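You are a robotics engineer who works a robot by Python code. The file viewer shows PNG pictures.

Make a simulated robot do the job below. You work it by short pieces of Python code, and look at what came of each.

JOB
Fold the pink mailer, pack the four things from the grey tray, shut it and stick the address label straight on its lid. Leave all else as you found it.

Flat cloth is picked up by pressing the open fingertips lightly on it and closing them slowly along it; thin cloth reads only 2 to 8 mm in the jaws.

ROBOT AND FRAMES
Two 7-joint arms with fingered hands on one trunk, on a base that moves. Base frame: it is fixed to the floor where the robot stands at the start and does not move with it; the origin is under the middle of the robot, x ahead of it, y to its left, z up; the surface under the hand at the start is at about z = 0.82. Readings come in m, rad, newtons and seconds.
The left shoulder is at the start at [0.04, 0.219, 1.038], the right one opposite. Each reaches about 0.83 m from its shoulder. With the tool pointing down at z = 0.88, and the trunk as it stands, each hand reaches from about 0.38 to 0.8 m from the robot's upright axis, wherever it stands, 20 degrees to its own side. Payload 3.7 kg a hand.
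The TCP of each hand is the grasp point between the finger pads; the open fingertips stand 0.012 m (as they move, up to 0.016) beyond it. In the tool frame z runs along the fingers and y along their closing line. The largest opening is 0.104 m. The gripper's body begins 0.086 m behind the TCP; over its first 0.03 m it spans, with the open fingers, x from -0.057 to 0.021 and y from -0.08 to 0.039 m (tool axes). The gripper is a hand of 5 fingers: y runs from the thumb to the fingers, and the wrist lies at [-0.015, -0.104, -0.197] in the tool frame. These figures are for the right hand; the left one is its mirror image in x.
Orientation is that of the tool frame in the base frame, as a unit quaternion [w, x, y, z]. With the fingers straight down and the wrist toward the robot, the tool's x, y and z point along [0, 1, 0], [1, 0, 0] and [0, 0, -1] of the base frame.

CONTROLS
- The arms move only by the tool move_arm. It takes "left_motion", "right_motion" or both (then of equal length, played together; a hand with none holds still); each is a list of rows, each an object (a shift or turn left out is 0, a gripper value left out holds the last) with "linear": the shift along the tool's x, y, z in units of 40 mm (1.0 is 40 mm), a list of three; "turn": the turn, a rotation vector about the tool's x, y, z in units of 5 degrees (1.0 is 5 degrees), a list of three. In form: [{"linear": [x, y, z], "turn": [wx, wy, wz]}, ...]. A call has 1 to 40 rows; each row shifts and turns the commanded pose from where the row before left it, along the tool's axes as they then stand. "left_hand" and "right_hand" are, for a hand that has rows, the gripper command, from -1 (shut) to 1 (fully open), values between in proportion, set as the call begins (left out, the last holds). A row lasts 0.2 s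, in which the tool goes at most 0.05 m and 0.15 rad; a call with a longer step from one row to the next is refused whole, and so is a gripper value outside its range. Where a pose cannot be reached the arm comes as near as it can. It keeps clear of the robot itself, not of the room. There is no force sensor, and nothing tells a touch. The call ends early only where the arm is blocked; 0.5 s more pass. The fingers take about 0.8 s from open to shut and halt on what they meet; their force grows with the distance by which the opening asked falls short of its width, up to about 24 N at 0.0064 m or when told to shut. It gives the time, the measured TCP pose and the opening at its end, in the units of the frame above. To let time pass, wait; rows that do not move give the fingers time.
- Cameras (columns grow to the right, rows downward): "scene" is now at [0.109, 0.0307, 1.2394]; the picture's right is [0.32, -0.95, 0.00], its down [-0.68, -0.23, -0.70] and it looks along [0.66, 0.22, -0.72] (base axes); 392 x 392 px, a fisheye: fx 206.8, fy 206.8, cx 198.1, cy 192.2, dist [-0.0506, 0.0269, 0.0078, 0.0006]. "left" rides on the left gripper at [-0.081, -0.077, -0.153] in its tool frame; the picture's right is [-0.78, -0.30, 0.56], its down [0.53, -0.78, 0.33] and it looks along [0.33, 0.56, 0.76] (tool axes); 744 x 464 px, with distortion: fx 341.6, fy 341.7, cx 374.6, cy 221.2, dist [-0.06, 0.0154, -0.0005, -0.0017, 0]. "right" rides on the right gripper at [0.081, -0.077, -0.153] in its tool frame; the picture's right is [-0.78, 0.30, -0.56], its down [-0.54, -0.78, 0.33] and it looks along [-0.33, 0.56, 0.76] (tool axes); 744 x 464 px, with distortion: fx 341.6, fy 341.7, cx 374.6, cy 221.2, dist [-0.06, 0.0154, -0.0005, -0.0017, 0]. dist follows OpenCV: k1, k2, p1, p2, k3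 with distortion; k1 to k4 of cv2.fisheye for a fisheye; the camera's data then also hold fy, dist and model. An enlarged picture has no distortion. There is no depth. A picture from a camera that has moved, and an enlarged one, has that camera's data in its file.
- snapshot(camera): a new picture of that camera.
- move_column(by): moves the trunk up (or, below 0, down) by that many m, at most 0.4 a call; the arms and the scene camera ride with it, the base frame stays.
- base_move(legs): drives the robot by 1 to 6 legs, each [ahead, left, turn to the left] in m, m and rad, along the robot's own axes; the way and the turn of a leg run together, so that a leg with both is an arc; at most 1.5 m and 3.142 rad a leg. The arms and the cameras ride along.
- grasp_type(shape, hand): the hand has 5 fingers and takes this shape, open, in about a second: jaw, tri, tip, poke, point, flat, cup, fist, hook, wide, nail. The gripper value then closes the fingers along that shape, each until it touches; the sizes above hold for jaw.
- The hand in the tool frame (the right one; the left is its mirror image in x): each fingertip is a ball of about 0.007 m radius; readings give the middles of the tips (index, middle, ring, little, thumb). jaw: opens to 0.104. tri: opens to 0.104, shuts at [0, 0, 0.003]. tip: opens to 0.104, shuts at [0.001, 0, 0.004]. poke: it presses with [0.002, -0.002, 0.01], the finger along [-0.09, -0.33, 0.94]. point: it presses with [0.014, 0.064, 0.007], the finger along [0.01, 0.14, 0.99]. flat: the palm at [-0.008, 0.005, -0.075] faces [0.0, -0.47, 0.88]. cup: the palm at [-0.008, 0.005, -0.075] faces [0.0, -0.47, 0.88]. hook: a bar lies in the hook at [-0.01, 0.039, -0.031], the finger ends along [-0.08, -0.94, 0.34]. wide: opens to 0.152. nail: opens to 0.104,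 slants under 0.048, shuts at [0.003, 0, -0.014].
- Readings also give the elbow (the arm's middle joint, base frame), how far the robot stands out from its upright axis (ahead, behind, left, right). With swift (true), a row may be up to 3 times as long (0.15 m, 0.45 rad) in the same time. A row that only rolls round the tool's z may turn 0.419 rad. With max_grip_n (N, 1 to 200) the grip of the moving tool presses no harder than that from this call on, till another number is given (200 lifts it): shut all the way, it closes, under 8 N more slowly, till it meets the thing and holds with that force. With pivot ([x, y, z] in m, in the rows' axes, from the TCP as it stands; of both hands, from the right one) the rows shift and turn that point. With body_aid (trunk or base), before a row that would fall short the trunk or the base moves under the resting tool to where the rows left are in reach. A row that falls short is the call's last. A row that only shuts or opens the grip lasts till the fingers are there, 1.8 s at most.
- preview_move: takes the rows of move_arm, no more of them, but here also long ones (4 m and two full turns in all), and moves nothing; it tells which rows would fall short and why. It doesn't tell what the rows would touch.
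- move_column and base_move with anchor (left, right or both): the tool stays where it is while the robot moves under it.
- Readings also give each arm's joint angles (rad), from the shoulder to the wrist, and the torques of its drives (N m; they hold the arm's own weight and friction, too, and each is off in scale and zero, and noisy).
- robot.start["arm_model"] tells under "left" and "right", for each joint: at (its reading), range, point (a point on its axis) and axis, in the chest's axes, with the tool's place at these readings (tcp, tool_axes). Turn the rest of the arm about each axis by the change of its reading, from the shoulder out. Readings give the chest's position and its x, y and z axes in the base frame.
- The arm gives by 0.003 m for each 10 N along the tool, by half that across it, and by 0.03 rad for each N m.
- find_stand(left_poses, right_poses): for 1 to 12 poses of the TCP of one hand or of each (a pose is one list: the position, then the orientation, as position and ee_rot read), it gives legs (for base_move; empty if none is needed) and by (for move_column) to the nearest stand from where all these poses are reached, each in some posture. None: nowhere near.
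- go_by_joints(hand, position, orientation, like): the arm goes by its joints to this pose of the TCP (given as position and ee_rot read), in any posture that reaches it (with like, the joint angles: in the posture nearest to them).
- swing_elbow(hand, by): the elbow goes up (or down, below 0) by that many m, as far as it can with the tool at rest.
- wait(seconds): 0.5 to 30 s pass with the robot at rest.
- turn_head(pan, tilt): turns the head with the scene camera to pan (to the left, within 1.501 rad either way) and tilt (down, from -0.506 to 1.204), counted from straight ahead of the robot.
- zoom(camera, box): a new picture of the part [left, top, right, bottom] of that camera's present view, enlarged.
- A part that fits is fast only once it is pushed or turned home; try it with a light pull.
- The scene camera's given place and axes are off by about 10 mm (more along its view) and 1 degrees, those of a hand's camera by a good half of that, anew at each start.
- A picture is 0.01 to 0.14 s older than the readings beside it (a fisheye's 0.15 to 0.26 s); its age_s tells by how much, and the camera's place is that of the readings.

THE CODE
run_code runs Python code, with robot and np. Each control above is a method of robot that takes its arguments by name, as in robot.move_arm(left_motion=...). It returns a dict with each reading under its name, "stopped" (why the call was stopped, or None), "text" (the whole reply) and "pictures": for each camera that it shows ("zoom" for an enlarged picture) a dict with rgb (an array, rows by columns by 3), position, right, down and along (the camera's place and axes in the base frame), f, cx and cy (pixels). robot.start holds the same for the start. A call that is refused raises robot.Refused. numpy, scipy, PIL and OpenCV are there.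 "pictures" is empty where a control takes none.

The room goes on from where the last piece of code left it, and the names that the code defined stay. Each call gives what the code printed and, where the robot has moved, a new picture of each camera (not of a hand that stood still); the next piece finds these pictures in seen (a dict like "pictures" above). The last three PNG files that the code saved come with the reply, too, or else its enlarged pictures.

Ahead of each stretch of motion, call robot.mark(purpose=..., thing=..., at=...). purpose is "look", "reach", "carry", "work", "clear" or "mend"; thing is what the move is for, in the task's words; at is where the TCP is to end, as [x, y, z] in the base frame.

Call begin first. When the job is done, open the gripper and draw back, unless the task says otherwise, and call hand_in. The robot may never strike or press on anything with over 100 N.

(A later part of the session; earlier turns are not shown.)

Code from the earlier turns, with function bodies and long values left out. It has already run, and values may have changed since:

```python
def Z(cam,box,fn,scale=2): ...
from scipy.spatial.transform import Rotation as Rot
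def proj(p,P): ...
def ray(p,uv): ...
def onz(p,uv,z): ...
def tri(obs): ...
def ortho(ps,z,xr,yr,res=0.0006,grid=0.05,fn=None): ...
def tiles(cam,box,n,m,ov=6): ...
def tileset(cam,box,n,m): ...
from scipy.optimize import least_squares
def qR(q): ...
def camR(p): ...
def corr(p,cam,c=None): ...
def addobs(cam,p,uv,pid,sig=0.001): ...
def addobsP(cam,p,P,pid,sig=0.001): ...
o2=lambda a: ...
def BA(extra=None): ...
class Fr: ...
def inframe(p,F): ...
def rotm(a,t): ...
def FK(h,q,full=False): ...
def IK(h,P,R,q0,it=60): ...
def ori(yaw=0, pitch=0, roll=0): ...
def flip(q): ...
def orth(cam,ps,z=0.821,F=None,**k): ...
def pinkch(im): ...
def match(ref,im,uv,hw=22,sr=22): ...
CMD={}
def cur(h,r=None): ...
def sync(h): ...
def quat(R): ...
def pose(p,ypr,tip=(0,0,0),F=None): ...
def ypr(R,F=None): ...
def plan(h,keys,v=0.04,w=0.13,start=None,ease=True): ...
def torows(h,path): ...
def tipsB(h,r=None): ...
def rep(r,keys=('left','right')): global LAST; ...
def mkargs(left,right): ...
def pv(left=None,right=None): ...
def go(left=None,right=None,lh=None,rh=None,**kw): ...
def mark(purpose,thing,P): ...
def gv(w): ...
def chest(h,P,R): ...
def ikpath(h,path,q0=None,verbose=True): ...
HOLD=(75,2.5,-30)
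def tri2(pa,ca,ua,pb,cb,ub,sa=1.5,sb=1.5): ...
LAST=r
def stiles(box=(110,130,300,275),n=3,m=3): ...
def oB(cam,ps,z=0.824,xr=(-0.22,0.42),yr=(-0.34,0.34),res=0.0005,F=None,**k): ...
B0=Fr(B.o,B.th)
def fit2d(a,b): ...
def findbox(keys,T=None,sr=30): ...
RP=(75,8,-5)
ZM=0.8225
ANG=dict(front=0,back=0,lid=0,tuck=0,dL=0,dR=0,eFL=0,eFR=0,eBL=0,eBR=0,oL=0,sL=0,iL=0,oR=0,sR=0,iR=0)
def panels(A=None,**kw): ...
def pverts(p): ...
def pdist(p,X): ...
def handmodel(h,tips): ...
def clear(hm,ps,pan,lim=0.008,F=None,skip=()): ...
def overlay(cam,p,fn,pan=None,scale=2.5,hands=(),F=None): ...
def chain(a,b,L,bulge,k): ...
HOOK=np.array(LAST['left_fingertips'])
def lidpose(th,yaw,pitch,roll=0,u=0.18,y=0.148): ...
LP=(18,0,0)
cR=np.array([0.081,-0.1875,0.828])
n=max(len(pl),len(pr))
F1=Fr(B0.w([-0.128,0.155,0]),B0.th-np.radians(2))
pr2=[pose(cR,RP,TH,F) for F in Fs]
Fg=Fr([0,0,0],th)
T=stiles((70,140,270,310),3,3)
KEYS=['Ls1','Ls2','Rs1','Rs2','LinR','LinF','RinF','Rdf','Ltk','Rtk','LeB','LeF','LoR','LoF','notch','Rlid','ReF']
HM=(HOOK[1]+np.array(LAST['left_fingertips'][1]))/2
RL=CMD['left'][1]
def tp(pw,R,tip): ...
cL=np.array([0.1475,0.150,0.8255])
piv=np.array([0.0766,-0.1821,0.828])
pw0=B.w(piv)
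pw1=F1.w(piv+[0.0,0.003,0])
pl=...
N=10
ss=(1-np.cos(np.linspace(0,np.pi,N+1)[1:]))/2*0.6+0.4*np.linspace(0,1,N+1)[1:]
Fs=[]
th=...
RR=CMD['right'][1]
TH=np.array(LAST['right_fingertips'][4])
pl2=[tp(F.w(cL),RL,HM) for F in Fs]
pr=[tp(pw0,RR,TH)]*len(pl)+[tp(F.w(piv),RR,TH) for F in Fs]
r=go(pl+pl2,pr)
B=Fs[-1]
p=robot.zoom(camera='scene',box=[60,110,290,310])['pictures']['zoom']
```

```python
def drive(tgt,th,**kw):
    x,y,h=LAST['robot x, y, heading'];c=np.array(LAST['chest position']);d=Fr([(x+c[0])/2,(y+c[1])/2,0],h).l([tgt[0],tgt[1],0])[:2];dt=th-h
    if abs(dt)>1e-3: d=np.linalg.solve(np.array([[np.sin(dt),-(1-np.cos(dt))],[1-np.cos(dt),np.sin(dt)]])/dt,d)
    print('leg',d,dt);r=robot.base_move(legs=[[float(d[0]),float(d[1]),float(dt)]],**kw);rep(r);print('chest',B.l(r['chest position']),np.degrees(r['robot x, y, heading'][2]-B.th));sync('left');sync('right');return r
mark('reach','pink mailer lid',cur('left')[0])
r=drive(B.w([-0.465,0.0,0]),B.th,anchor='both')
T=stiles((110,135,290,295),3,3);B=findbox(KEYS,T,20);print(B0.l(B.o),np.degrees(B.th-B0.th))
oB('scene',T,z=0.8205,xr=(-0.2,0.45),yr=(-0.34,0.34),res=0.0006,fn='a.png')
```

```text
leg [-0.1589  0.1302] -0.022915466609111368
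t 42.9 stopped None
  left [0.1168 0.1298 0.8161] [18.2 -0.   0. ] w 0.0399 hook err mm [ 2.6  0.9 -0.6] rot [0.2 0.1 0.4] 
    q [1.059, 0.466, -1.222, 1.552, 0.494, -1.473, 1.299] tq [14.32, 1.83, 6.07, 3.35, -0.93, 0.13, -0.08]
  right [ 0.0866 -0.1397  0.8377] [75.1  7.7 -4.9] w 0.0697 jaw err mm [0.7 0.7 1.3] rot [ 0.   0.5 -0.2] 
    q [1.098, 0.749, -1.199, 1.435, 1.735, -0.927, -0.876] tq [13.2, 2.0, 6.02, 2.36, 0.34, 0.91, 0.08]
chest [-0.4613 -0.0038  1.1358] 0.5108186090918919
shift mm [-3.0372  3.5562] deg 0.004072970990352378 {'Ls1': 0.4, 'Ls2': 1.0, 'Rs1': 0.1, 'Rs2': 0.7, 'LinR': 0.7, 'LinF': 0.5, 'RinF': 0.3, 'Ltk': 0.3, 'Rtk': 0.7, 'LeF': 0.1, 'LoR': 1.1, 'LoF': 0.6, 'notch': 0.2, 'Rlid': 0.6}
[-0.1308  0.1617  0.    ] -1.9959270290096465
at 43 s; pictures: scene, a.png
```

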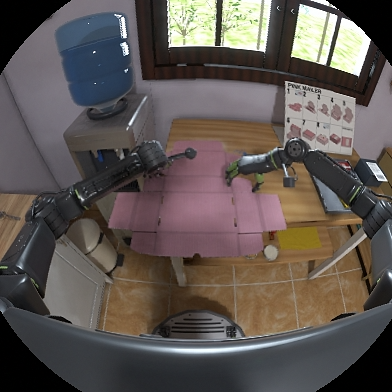

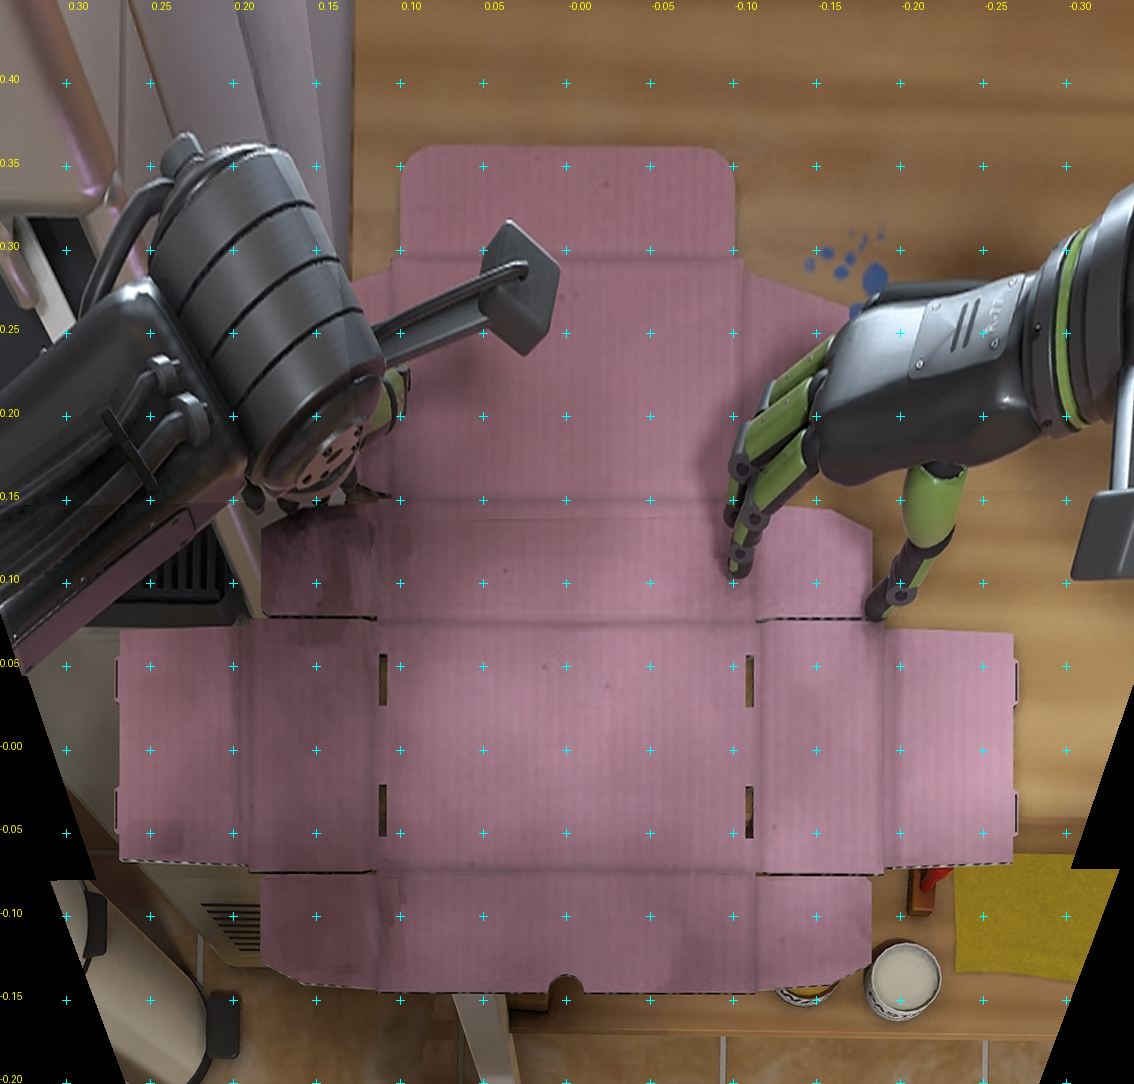

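```python
HOOK=(HOOK+np.array(LAST['left_fingertips']))/2;hmH=handmodel('left',HOOK)
def boxdist(X,lo,hi): return np.linalg.norm(np.maximum(np.maximum(lo-X,X-hi),0),axis=1)
TAB=Fr(B0.w([-0.165,0.2935,0]),B0.th-np.radians(2.5))  # table's front left corner
def room(hm,ps,lim=0.02):
    X=TAB.l(ps[0]+hm[0]@ps[1].T);s=''
    for nm,lo,hi in[('table',[0,-1.05,.78],[.6,0,.8205]),('cooler',[.255,.098,0],[.6,.45,.975]),('bottle',[.29,.11,1.0],[.6,.4,1.5])]:
        d=boxdist(X,np.array(lo),np.array(hi))-hm[1]
        if d.min()<lim: s+=' %s/%s:%.0f'%(hm[2][d.argmin()],nm,d.min()*1000)
    return s
LY=(25,0,-10)
app=[pose([0.20,0.146,0.86],(20,0,0),HOOK[0]),pose([0.28,0.145,0.845],LY,HOOK[0]),pose([0.285,0.145,0.8075],LY,HOOK[0]),pose([0.258,0.145,0.8075],LY,HOOK[0])]
for k in app: print(clear(hmH,k,panels()),room(hmH,k))
def lidp(th):
    u=np.interp(th,[0,55,90,115],[0.185,0.186,0.174,0.172]);off=np.interp(th,[0,40],[0.006,0]);ps=lidpose(th,np.interp(th,[0,20,65,100],[25,30,30,10]),0,np.interp(th,[0,65,100],[-10,-12,0]),u,np.interp(th,[0,20,65,100],[0.145,0.15,0.15,0.14]))
    return (ps[0]-[0,0,off],ps[1])
for th in(0,10,20,30,40,50,60,70,80,90,100,110,120): print(th,clear(hmH,lidp(th),panels(back=th)),room(hmH,lidp(th)))
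ikpath('left',app+[lidp(t) for t in range(0,121,15)])
JR=np.array(LAST['right_fingertips']);hmR=handmodel('right',JR)
hold=pose([0.0,-0.02,0.8315],HOLD)
for th in(100,110,115,120): print('hold',th,clear(hmR,hold,panels(back=th),0.015,skip=('floor',)))
ikpath('right',[hold])
```

```text
littleP/cooler:16
  index/table:10 littleP/cooler:16
indexM/dL:-3 index/dL:-1 middleM/dL:-1 middle/dL:7 middleP/dL:7  index/table:10 littleP/cooler:16
0 indexM/dL:-2 index/dL:-1 middleM/dL:-0 middle/dL:7 middleP/dL:8  index/table:10 littleP/cooler:16
10 index/dL:-0 indexM/dL:-0 middleM/dL:1 middle/dL:7  littleP/cooler:15
20 index/dL:0 indexM/dL:2 middleM/dL:4 middle/dL:7 ring/dL:8  littleP/cooler:13
30 index/dL:1 indexM/dL:4 middleM/dL:4 ring/dL:5 middle/dL:6  littleP/cooler:13
40 index/dL:0 ring/dL:3 middle/dL:5 middleM/dL:5 indexM/dL:5 
50 index/dL:0 middle/dL:3 ring/dL:3 middleM/dL:6 indexM/dL:7 
60 index/dL:0 middle/dL:1 ring/dL:4 middleM/dL:6 indexM/dL:8 
70 middle/dL:-1 index/dL:0 ring/dL:4 middleM/dL:7 
80 middle/dL:-1 index/dL:0 ring/dL:3 thumbM/dL:5 thumbM/lid:6 thumb/dL:7 
90 middle/dL:-1 index/dL:0 ring/dL:1 thumbM/dL:2 thumbM/lid:2 thumb/dL:6 thumbM/tuck:7 
100 ring/dL:-1 middle/dL:-1 index/dL:-0 thumbM/lid:1 thumbM/dL:2 thumbM/tuck:5 thumbP/tuck:6 
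110 middle/dL:-2 ring/dL:-1 index/dL:-0 thumbP/tuck:6 thumbM/lid:6 thumbP/lid:7 thumbM/dL:7 
120 middle/dL:-3 ring/dL:-1 index/dL:-0 
left 0.60(j6) 0.64(j2) 0.58(j2) 0.69(j2) 0.68(j2) 0.71(j2) 0.64(j6) 0.53(j6) 0.46(j6) 0.44(j6) 0.45(j6) 0.38(j4) 0.22(j4)
hold 100 
hold 110 little/back:8 littleM/back:12 littleM/lid:12 little/lid:12
hold 115 little/back:3 littleM/back:6 littleM/lid:6 little/lid:6 littleP/lid:9 palm/lid:12
hold 120 little/back:-1 littleM/lid:-1 littleM/back:-1 little/lid:-0 palm/lid:0 littleP/lid:1 ringM/back:11
right 0.48(j4)
at 43 s; pictures: none, as the robot has not moved
```

```python
def lidp(th):
    u=np.interp(th,[0,60,95,115],[0.185,0.186,0.176,0.174]);off=np.interp(th,[0,40],[0.006,0]);ps=lidpose(th,np.interp(th,[0,20,85,115],[25,30,28,15]),0,np.interp(th,[0,85,115],[-10,-12,-3]),u,np.interp(th,[0,20,85,115],[0.145,0.15,0.15,0.144]))
    return (ps[0]-[0,0,off],ps[1])
pr=plan('right',[pose([0.07,-0.12,0.862],(75,5,-12)),pose([-0.008,-0.02,0.85],HOLD),pose([-0.008,-0.02,0.8315],HOLD)+(0.007,)],v=0.03)
app=[pose([0.155,0.133,0.853],(19,0,0),HOOK[0]),pose([0.26,0.145,0.856],LY,HOOK[0]),pose([0.286,0.145,0.84],LY,HOOK[0]),pose([0.286,0.145,0.8065],LY,HOOK[0])+(0.015,),pose([0.259,0.145,0.8065],LY,HOOK[0])+(0.012,)]
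pl=plan('left',app,v=0.03)
pv(pl,pr)
mark('reach','pink mailer lid',pl[-1][0])
r=go(pl,pr)
if not r['stopped']:
    pl=plan('left',[lidp(t) for t in(5,15,30)],v=0.018)
    mark('work','pink mailer back wall',pl[-1][0]);r=go(pl)
p=robot.zoom(camera='scene',box=[100,100,300,290])['pictures']['zoom'];overlay('scene',p,'b.png',panels(back=30))
```

```text
every row is in reach
left fingertips at the last pose, as now bent (base frame): [[0.409, 0.771, 0.808], [0.4, 0.785, 0.798], [0.383, 0.795, 0.801], [0.362, 0.803, 0.812], [0.445, 0.756, 0.84]]
right fingertips at the last pose, as now bent (base frame): [[0.208, 0.569, 0.827], [0.223, 0.57, 0.835], [0.234, 0.571, 0.847], [0.242, 0.571, 0.866], [0.219, 0.485, 0.827]]
t 45.6 stopped None
  left [0.2243 0.1355 0.7912] [ 25.   -0.1 -10.1] w 0.04 hook err mm [-1.8  0.1  2. ] rot [-0.2  0.1  0. ] 
    q [1.084, 0.278, -1.108, 0.979, 0.497, -1.107, 1.213] tq [15.82, 1.08, 4.55, 4.1, -0.34, 0.21, -0.26]
  right [-0.008  -0.0177  0.8351] [ 75.    2.7 -30.3] w 0.0726 jaw err mm [-0.   2.3  3.6] rot [ 0.1 -0.3  0. ] 
    q [0.993, 0.616, -1.379, 2.082, 0.508, -1.011, 0.075] tq [9.29, 1.05, 4.35, 1.88, 0.32, 0.19, 0.2]
t 47.6 stopped None
  left [0.2057 0.1366 0.889 ] [ 29.8  -0.2 -10.8] w 0.04 hook err mm [-1.3 -1.  -0.1] rot [-0.2  0.1  0.1] 
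    q [1.187, 0.358, -1.066, 1.236, 0.545, -1.4, 1.304] tq [16.91, 1.66, 5.88, 3.17, -1.02, 0.21, -0.1]
at 48 s; pictures: scene, right, left, b.png
```

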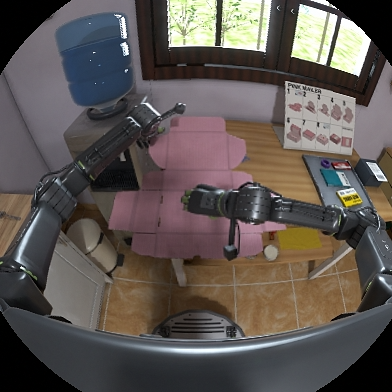

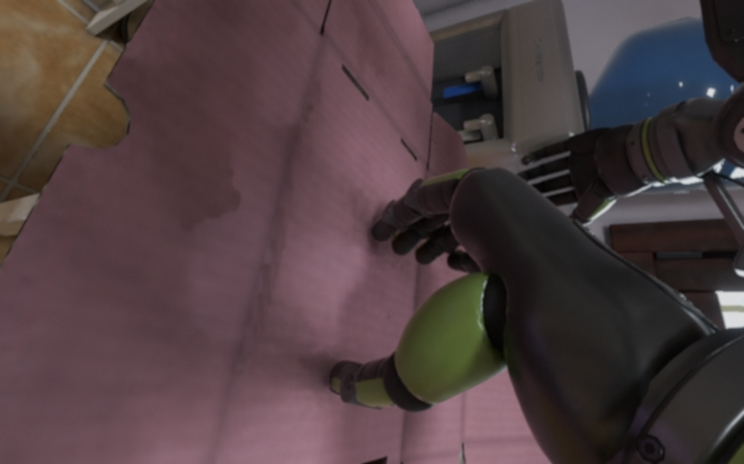

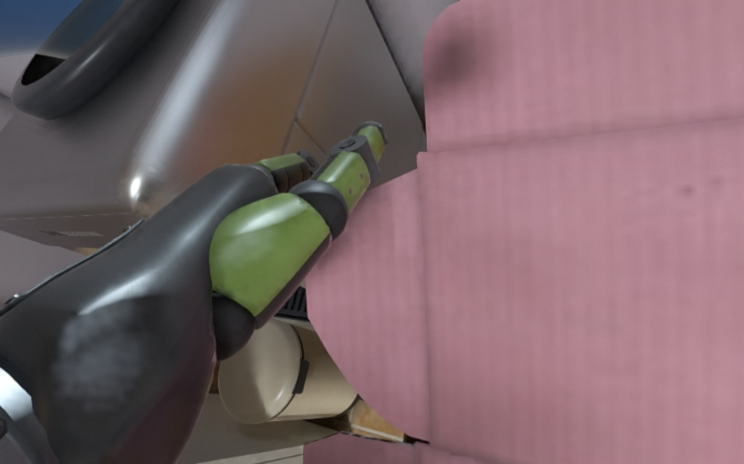

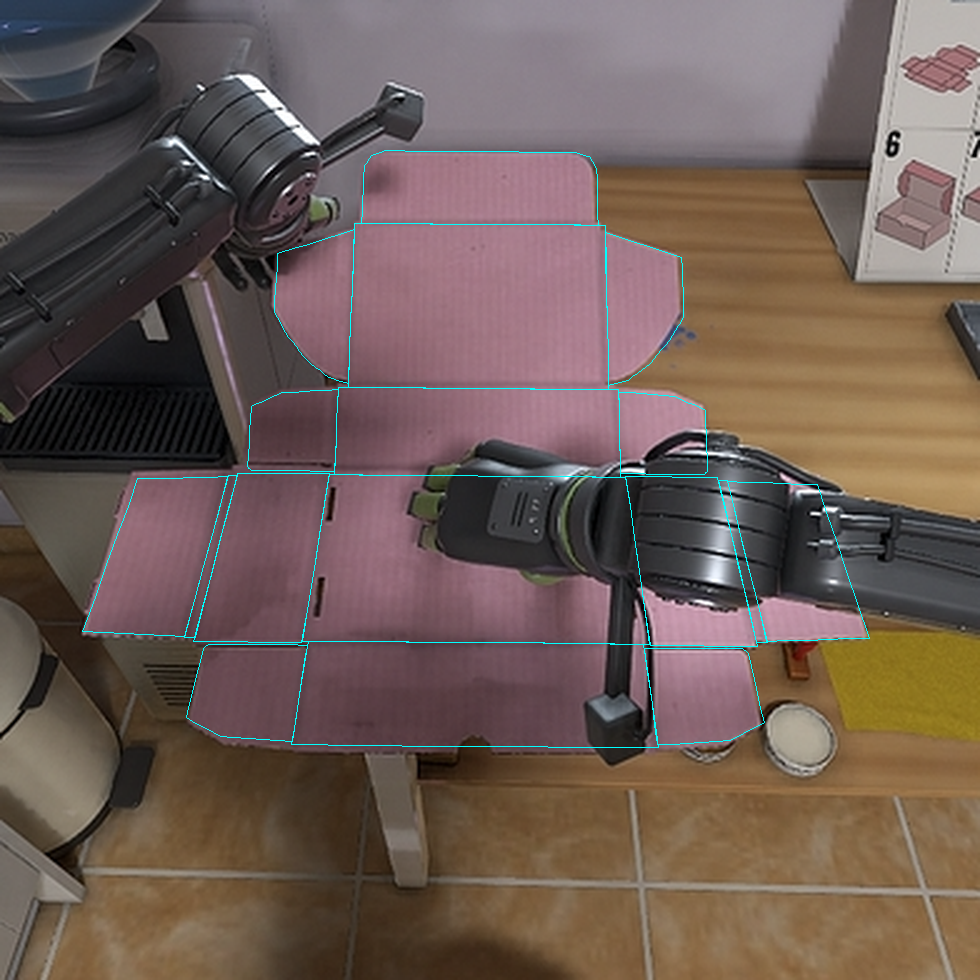

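```python
pl=plan('left',[lidp(t) for t in(45,60,75,90,100,110)],v=0.028)
pv(pl)
mark('work','pink mailer back wall',pl[-1][0]);r=go(pl);rep(r,['right'])
p=robot.zoom(camera='scene',box=[100,70,300,290])['pictures']['zoom'];overlay('scene',p,'b.png',panels(back=110))
```

```text
every row is in reach
left fingertips at the last pose, as now bent (base frame): [[0.187, 0.692, 0.99], [0.178, 0.707, 0.982], [0.163, 0.719, 0.987], [0.144, 0.729, 1.0], [0.221, 0.67, 1.019]]
t 50.3 stopped None
  left [-0.0125  0.1399  0.9722] [17.2  0.  -4.6] w 0.04 hook err mm [-0.4 -1.7 -0.5] rot [-0.1 -0.   0. ] 
    q [1.332, 0.735, -1.171, 2.211, 0.89, -1.836, 1.564] tq [10.5, 2.09, 5.7, 0.55, -0.45, 0.07, -0.2]
t 50.3 stopped None
  right [-0.0085 -0.019   0.8367] [ 75.    2.2 -30.4] w 0.0701 jaw err mm [-0.5  1.   5.2] rot [-0.4 -0.3  0. ] 
    q [1.009, 0.611, -1.377, 2.082, 0.527, -1.026, 0.07] tq [8.28, 0.94, 3.99, 1.29, 0.3, 0.37, 0.39]
at 50 s; pictures: scene, left, b.png
```

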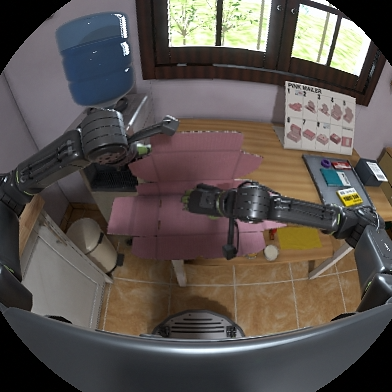

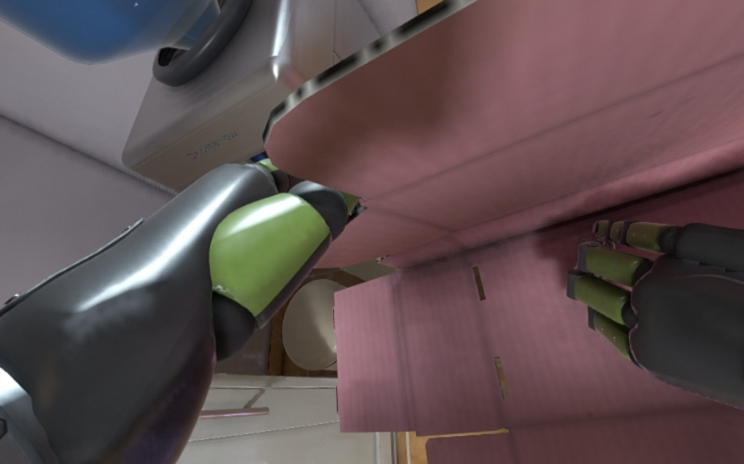

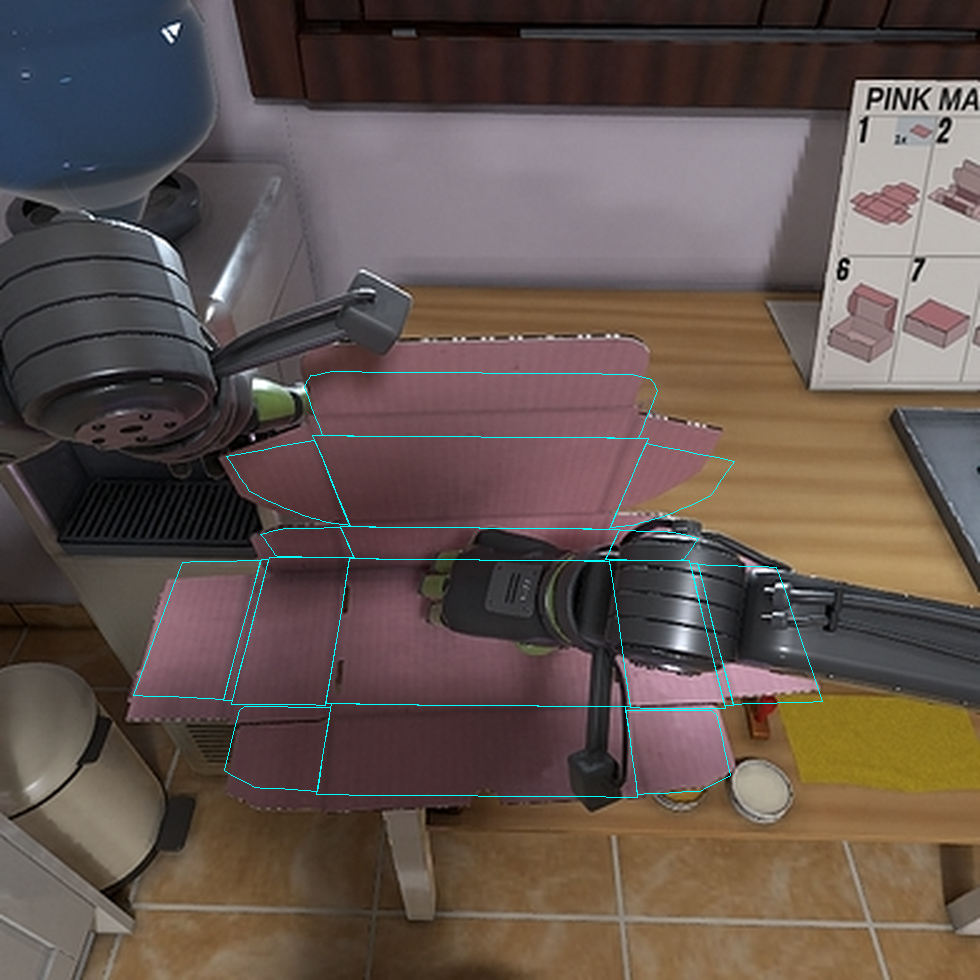

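```python
def fitbox(obs,free,A=None,setit=True,z=False):
    global B,ANG
    A0=dict(A or ANG);geo=['x','y','th','rx','ry','z']
    def build(x):
        v=dict(zip(free,x));A=dict(A0);A.update({k:a for k,a in v.items() if k not in geo})
        F=Fr(B.w([v.get('x',0)/1000,v.get('y',0)/1000,0]),B.th+np.radians(v.get('th',0)));Rt=Rot.from_euler('xy',[v.get('rx',0),v.get('ry',0)],degrees=True).as_matrix();return A,F,Rt,v
    def res(x):
        A,F,Rt,v=build(x);pan=panels(A);r=[]
        for cam,p,uv,k,(a,b) in obs:
            X=pan[k][0]+a*pan[k][1]+b*pan[k][2]+0.0012*pan[k][3]*(1 if k in('floor',) else 0);X=F.w(Rt@(X-[0,0,ZM])+[0,0,ZM+v.get('z',0)/1000]);pc=corr(p,cam);d=ray(pc,uv);w=X-pc['position'];r.append((w-d*(w@d))*1000)
        return np.concatenate(r+[0.01*(x-x0)])
    x0=np.array([0 if k in geo else A0[k] for k in free],float);s=least_squares(res,x0);A,F,Rt,v=build(s.x)
    print({k:round(float(a),1) for k,a in v.items()},'res',np.round(np.linalg.norm(s.fun[:3*len(obs)].reshape(-1,3),axis=1),1))
    if setit: B=F;ANG=A
def ob(cam,p,sc,lst): return [(cam,p,(np.array(uv)/sc-.5),k,ab) for uv,k,ab in lst]
ANG['back']=105
fitbox(ob('scene',p,2.5,[((128,718),'iL',(.07,-.068)),((168,577),'iL',(.07,.068)),((822,690),'iR',(.07,-.068)),((225,784),'eFL',(.069,.055)),((738,762),'eFR',(.069,.055)),((722,431),'dR',(.063,.115)),((642,411),'lid',(.143,-.105)),((622,337),'tuck',(.067,-.081)),((330,343),'tuck',(.067,.081)),((250,537),'eBL',(.069,.055))]),['x','y','th','ry','back','lid'])
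print(tipsB('left')[:2],tipsB('right')[[0,4]])
pl=plan('left',[lidp(t) for t in(95,85,72)],v=0.025)
mark('clear','pink mailer back wall',pl[-1][0]);r=go(pl)
p=robot.zoom(camera='scene',box=[100,70,300,290])['pictures']['zoom'];overlay('scene',p,'b.png',panels(back=85))
```

```text
{'x': -3.3, 'y': 2.3, 'th': 3.2, 'ry': 1.1, 'back': 101.8, 'lid': 5.4} res [2.  2.5 2.2 2.3 2.5 0.8 2.3 0.2 0.4 2.1]
[[0.032  0.14   0.9896]
 [0.0323 0.1573 0.9807]] [[ 0.0047  0.0203  0.8327]
 [-0.019  -0.0618  0.8318]]
t 52.1 stopped None
  left [0.1038 0.1379 0.9762] [ 28.   -0.1 -11.7] w 0.04 hook err mm [-2.7 -0.1  0.1] rot [-0.1  0.1 -0.4] 
    q [1.342, 0.623, -1.164, 1.827, 0.78, -1.717, 1.597] tq [13.88, 2.35, 6.73, 1.74, -0.94, 0.15, -0.13]
at 52 s; pictures: scene, left, b.png
```

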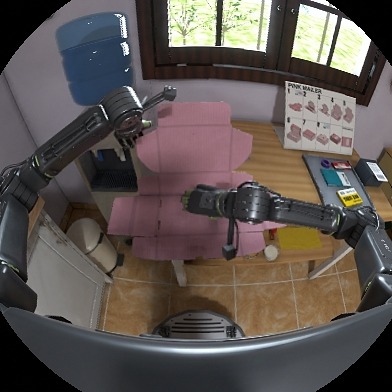

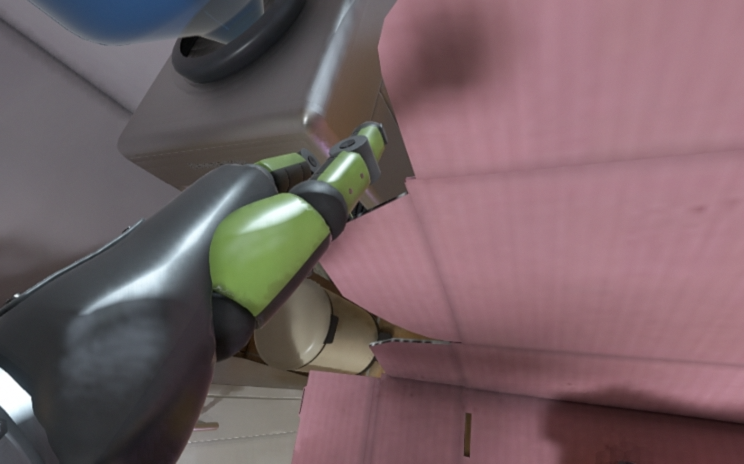

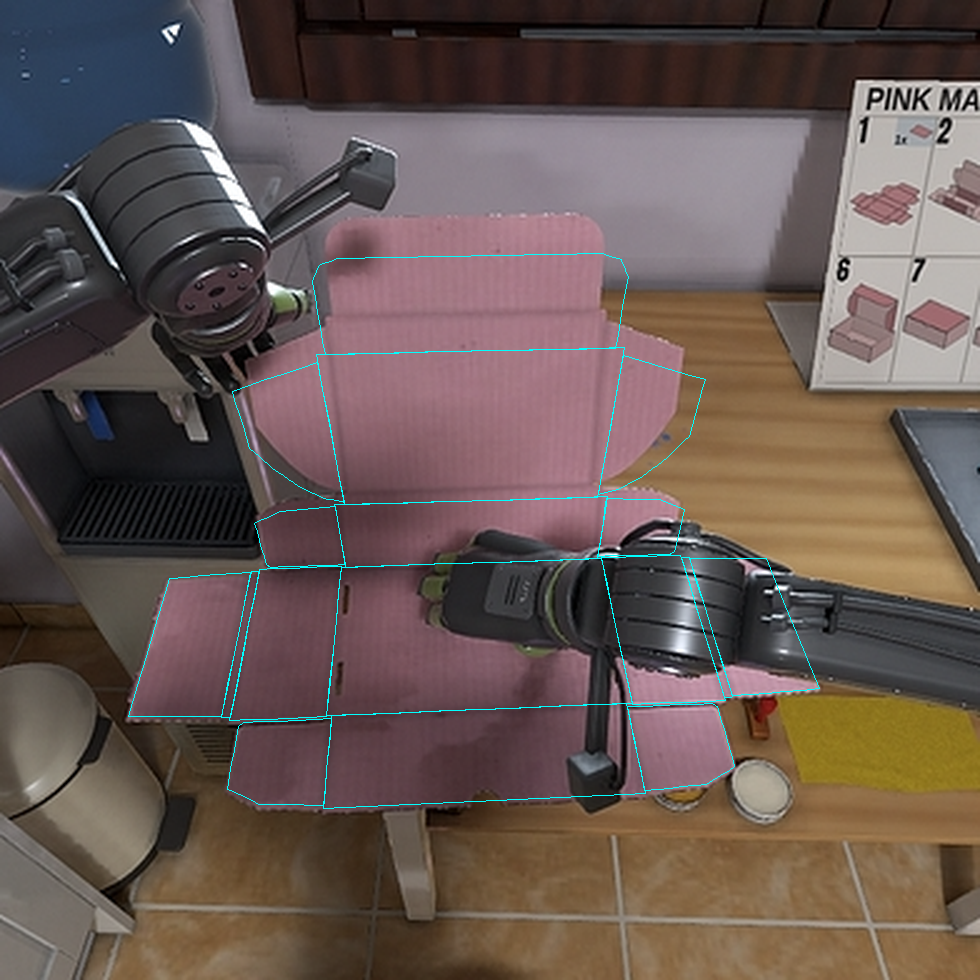

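```python
pl_=corr(seen['left'],'left')
O=ob('scene',p,2.5,[((128,718),'iL',(.07,-.068)),((168,577),'iL',(.07,.068)),((822,690),'iR',(.07,-.068)),((225,784),'eFL',(.069,.055)),((738,762),'eFR',(.069,.055)),((683,348),'dR',(.063,.115)),((607,311),'lid',(.143,-.105)),((586,214),'tuck',(.067,-.081)),((343,216),'tuck',(.067,.081)),((256,516),'eBL',(.069,.055))])
O+=ob('left',seen['left'],1,[((407,179),'lid',(.143,.105)),((371,345),'eBL',(.069,.055)),((309,371),'iL',(.07,.068)),((458,343),'back',(.072,.108))])
fitbox(O,['x','y','th','ry','back','lid','dL'])
print(clear(hmH,cur('left'),panels(),0.02))
Z('left',[290,140,430,280],'a.png',1.5);Z('scene',[120,125,180,175],'c.png',2.5);
```

```text
{'x': 0.4, 'y': -0.2, 'th': 0.3, 'ry': 0.1, 'back': 71.8, 'lid': -0.3, 'dL': 0.0} res [0.7 2.1 2.9 4.5 2.7 0.8 1.4 4.2 4.9 1.3 1.5 2.  4.2 0.9]
middle/dL:-4 index/dL:-4 middleM/dL:4 indexM/dL:6 ring/dL:7 ringM/dL:10 thumbM/dL:11
at 52 s; pictures: a.png, c.png
```

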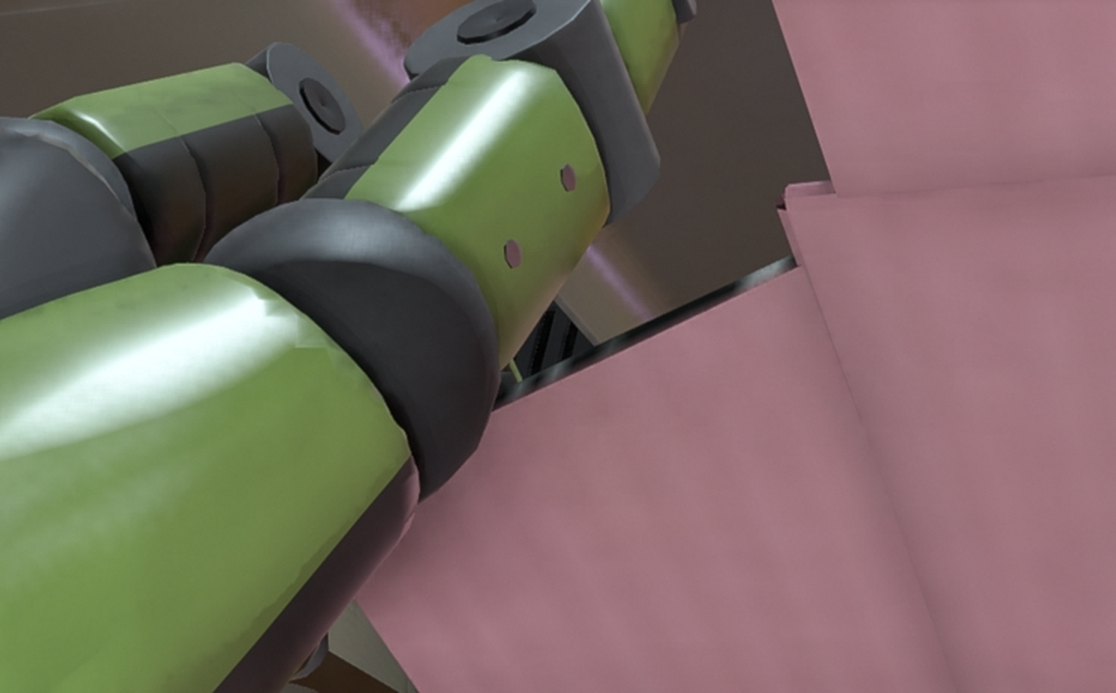

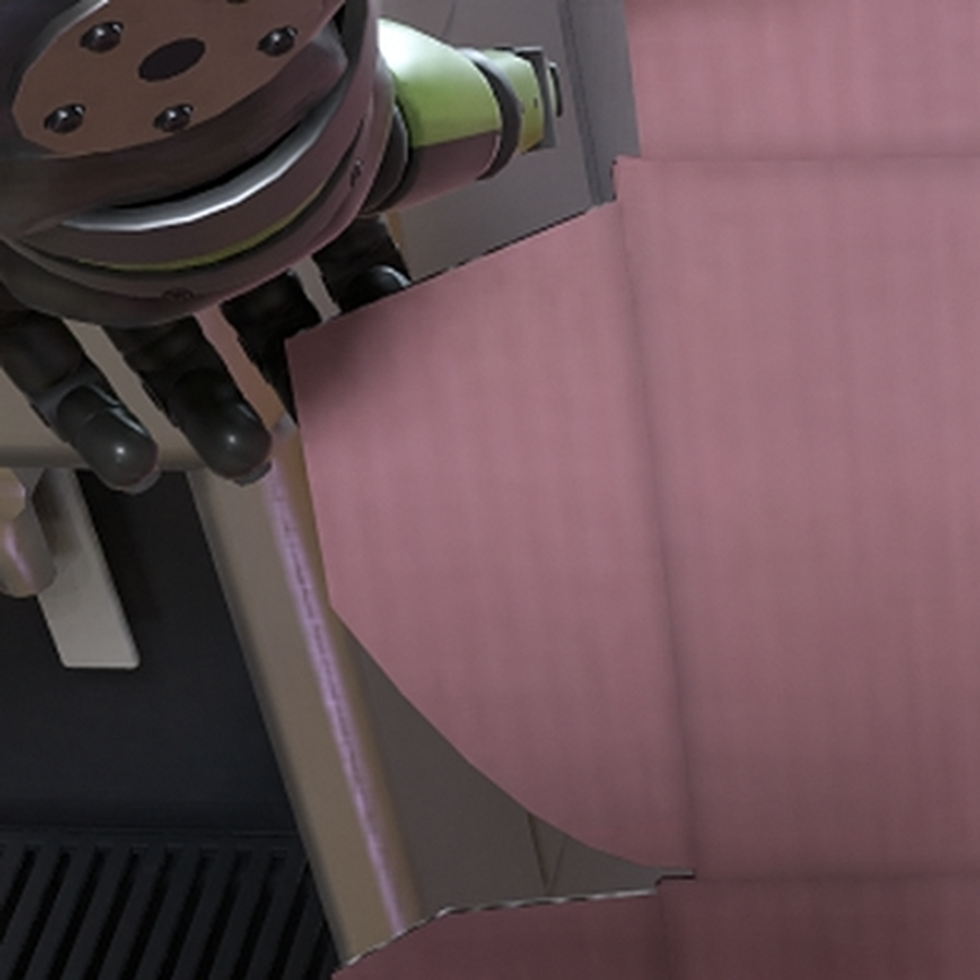

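```python
def lidp(th,y=0.147):
    u=np.interp(th,[0,60,95,115],[0.185,0.186,0.176,0.174]);return lidpose(th,np.interp(th,[0,20,85,115],[25,27,25,15]),0,np.interp(th,[0,85,115],[-10,-12,-3]),u,y)
pl=plan('left',[lidp(t) for t in(63,54)],v=0.02)
print(room(hmH,pl[-1]))
mark('clear','pink mailer back wall',pl[-1][0]);r=go(pl)
p=robot.zoom(camera='scene',box=[100,70,300,290])['pictures']['zoom'];overlay('scene',p,'b.png',panels(back=62))
```

```text
t 53.4 stopped None
  left [0.1569 0.1369 0.9516] [ 25.6  -0.  -11.3] w 0.04 hook err mm [-0.7  0.4  1.1] rot [-0.   0.  -0.3] 
    q [1.333, 0.562, -1.206, 1.6, 0.745, -1.55, 1.475] tq [14.53, 1.77, 6.45, 1.57, -0.92, 0.33, -0.19]
at 53 s; pictures: scene, right, left, b.png
```

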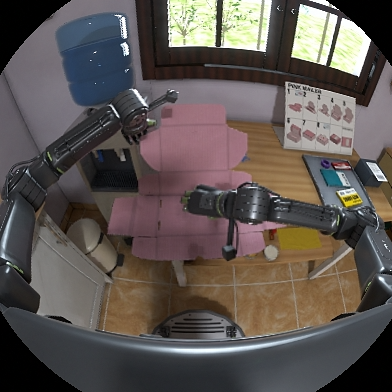

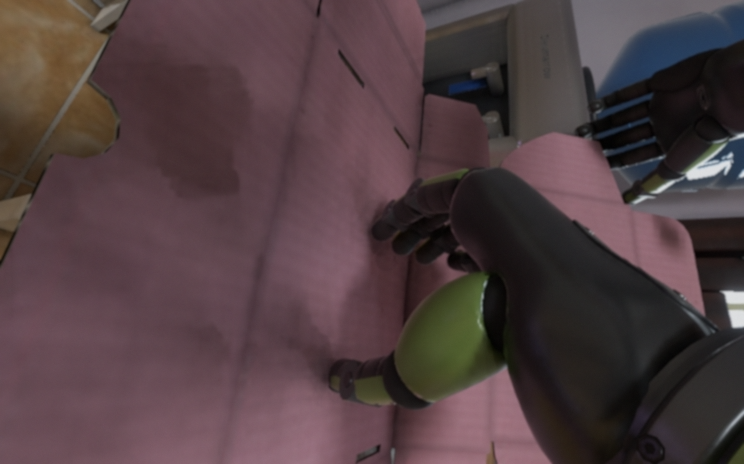

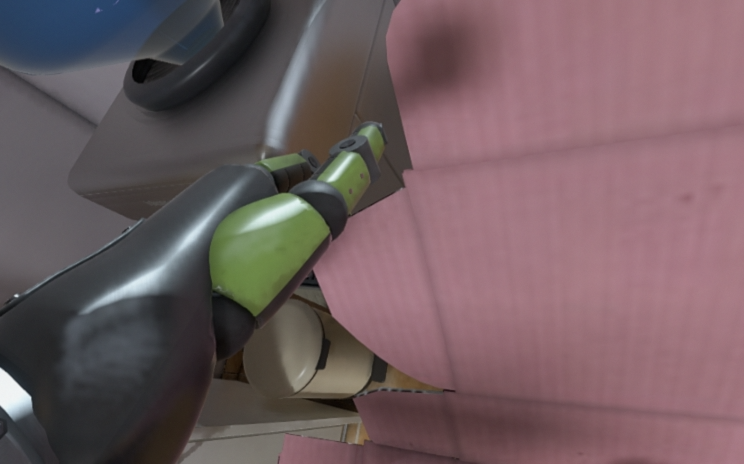

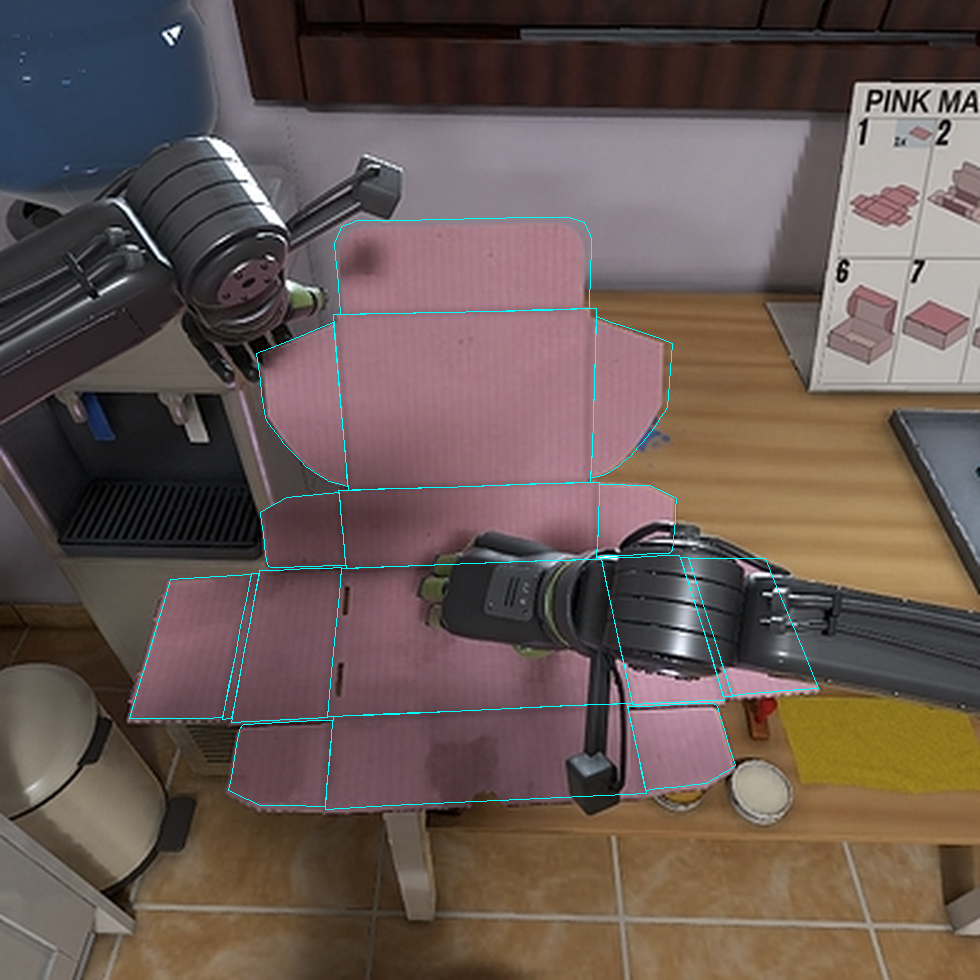

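```python
O=ob('scene',p,2.5,[((128,718),'iL',(.07,-.068)),((168,577),'iL',(.07,.068)),((822,690),'iR',(.07,-.068)),((225,784),'eFL',(.069,.055)),((738,762),'eFR',(.069,.055)),((667,345),'dR',(.063,.115)),((590,312),'lid',(.143,-.105)),((261,513),'eBL',(.069,.055))])
O+=ob('left',seen['left'],1,[((404,170),'lid',(.143,.105)),((354,398),'eBL',(.069,.055)),((285,434),'iL',(.07,.068))])
O+=ob('right',seen['right'],1,[((625,204),'lid',(.143,.105)),((597,140),'dL',(.063,.115)),((476,104),'eBL',(.069,.055)),((554,132),'dL',(.063,.063))])
ANG['back']=58
fitbox(O,['x','y','th','back','lid','dL'])
print(clear(hmH,cur('left'),panels(),0.02))
Z('right',[540,90,660,220],'a.png',1.5);Z('scene',[120,125,180,175],'c.png',2.5);
```

```text
{'x': -0.5, 'y': 1.0, 'th': 0.0, 'back': 56.3, 'lid': -4.4, 'dL': 2.6} res [1.  3.2 3.1 5.4 4.5 4.8 1.8 1.8 1.8 1.9 1.7 4.6 5.4 3.2 1.8]
index/dL:-0 ring/dL:1 middle/dL:4 middleM/dL:8 indexM/dL:8 ringM/dL:8 thumb/lid:13
at 53 s; pictures: a.png, c.png
```

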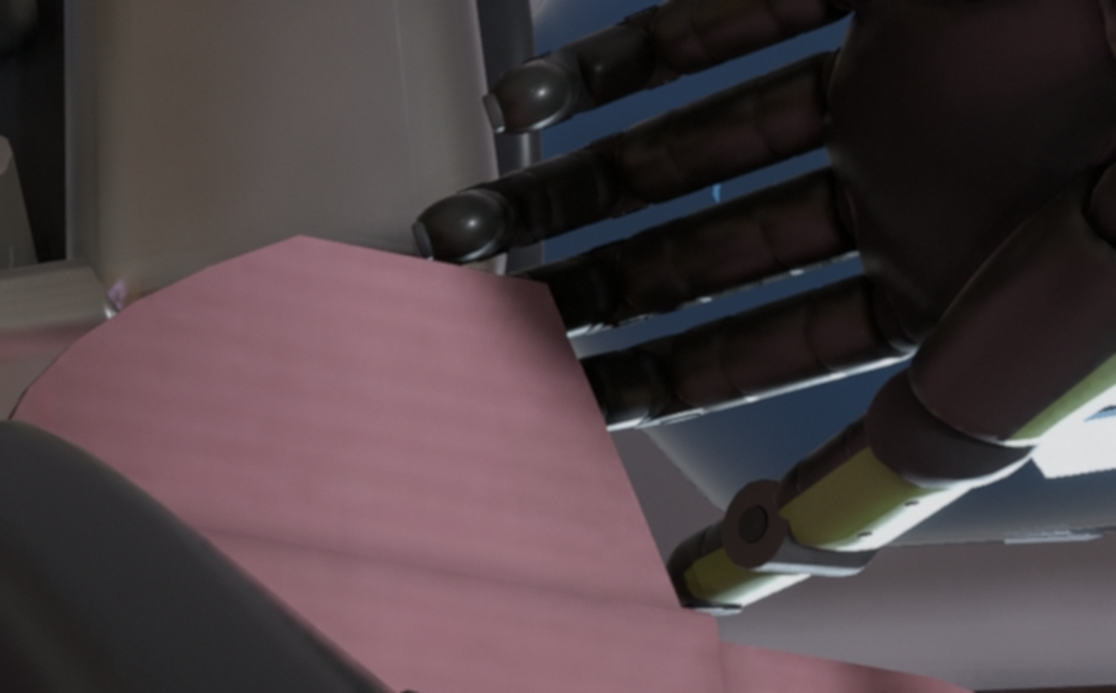

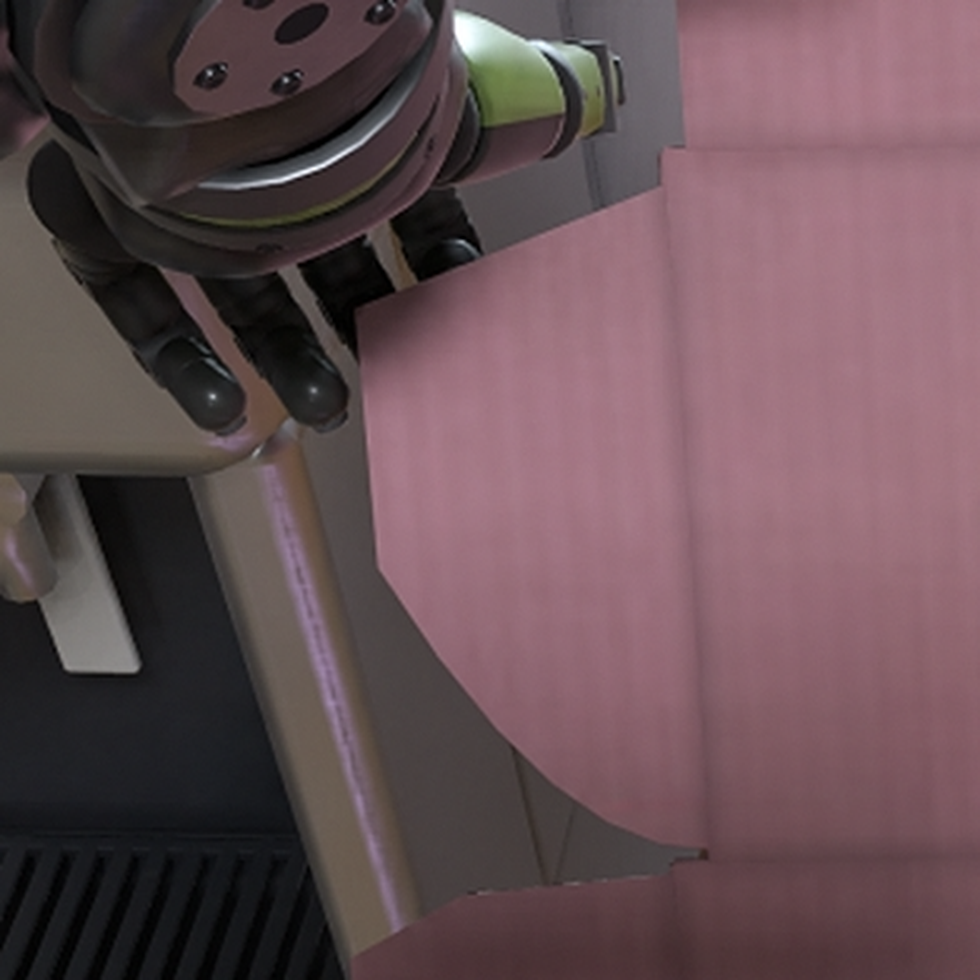

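```python
pl=plan('left',[lidp(t,0.143) for t in(47,38)],v=0.02)
print(room(hmH,pl[-1]))
mark('clear','pink mailer back wall',pl[-1][0]);r=go(pl)
p=robot.zoom(camera='scene',box=[100,70,300,290])['pictures']['zoom'];overlay('scene',p,'b.png',panels(back=50,lid=-4))
Z('scene',[120,110,180,160],'c.png',2.5);
```

```text
ringP/cooler:14
t 54.7 stopped None
  left [0.1913 0.1327 0.9145] [ 26.2  -0.1 -11.3] w 0.04 hook err mm [-1.7  0.3  1.8] rot [-0.4 -0.1 -0.2] 
    q [1.292, 0.489, -1.227, 1.415, 0.693, -1.429, 1.429] tq [15.52, 2.25, 6.3, 2.37, -0.92, 0.26, -0.1]
at 55 s; pictures: scene, left, b.png, c.png
```

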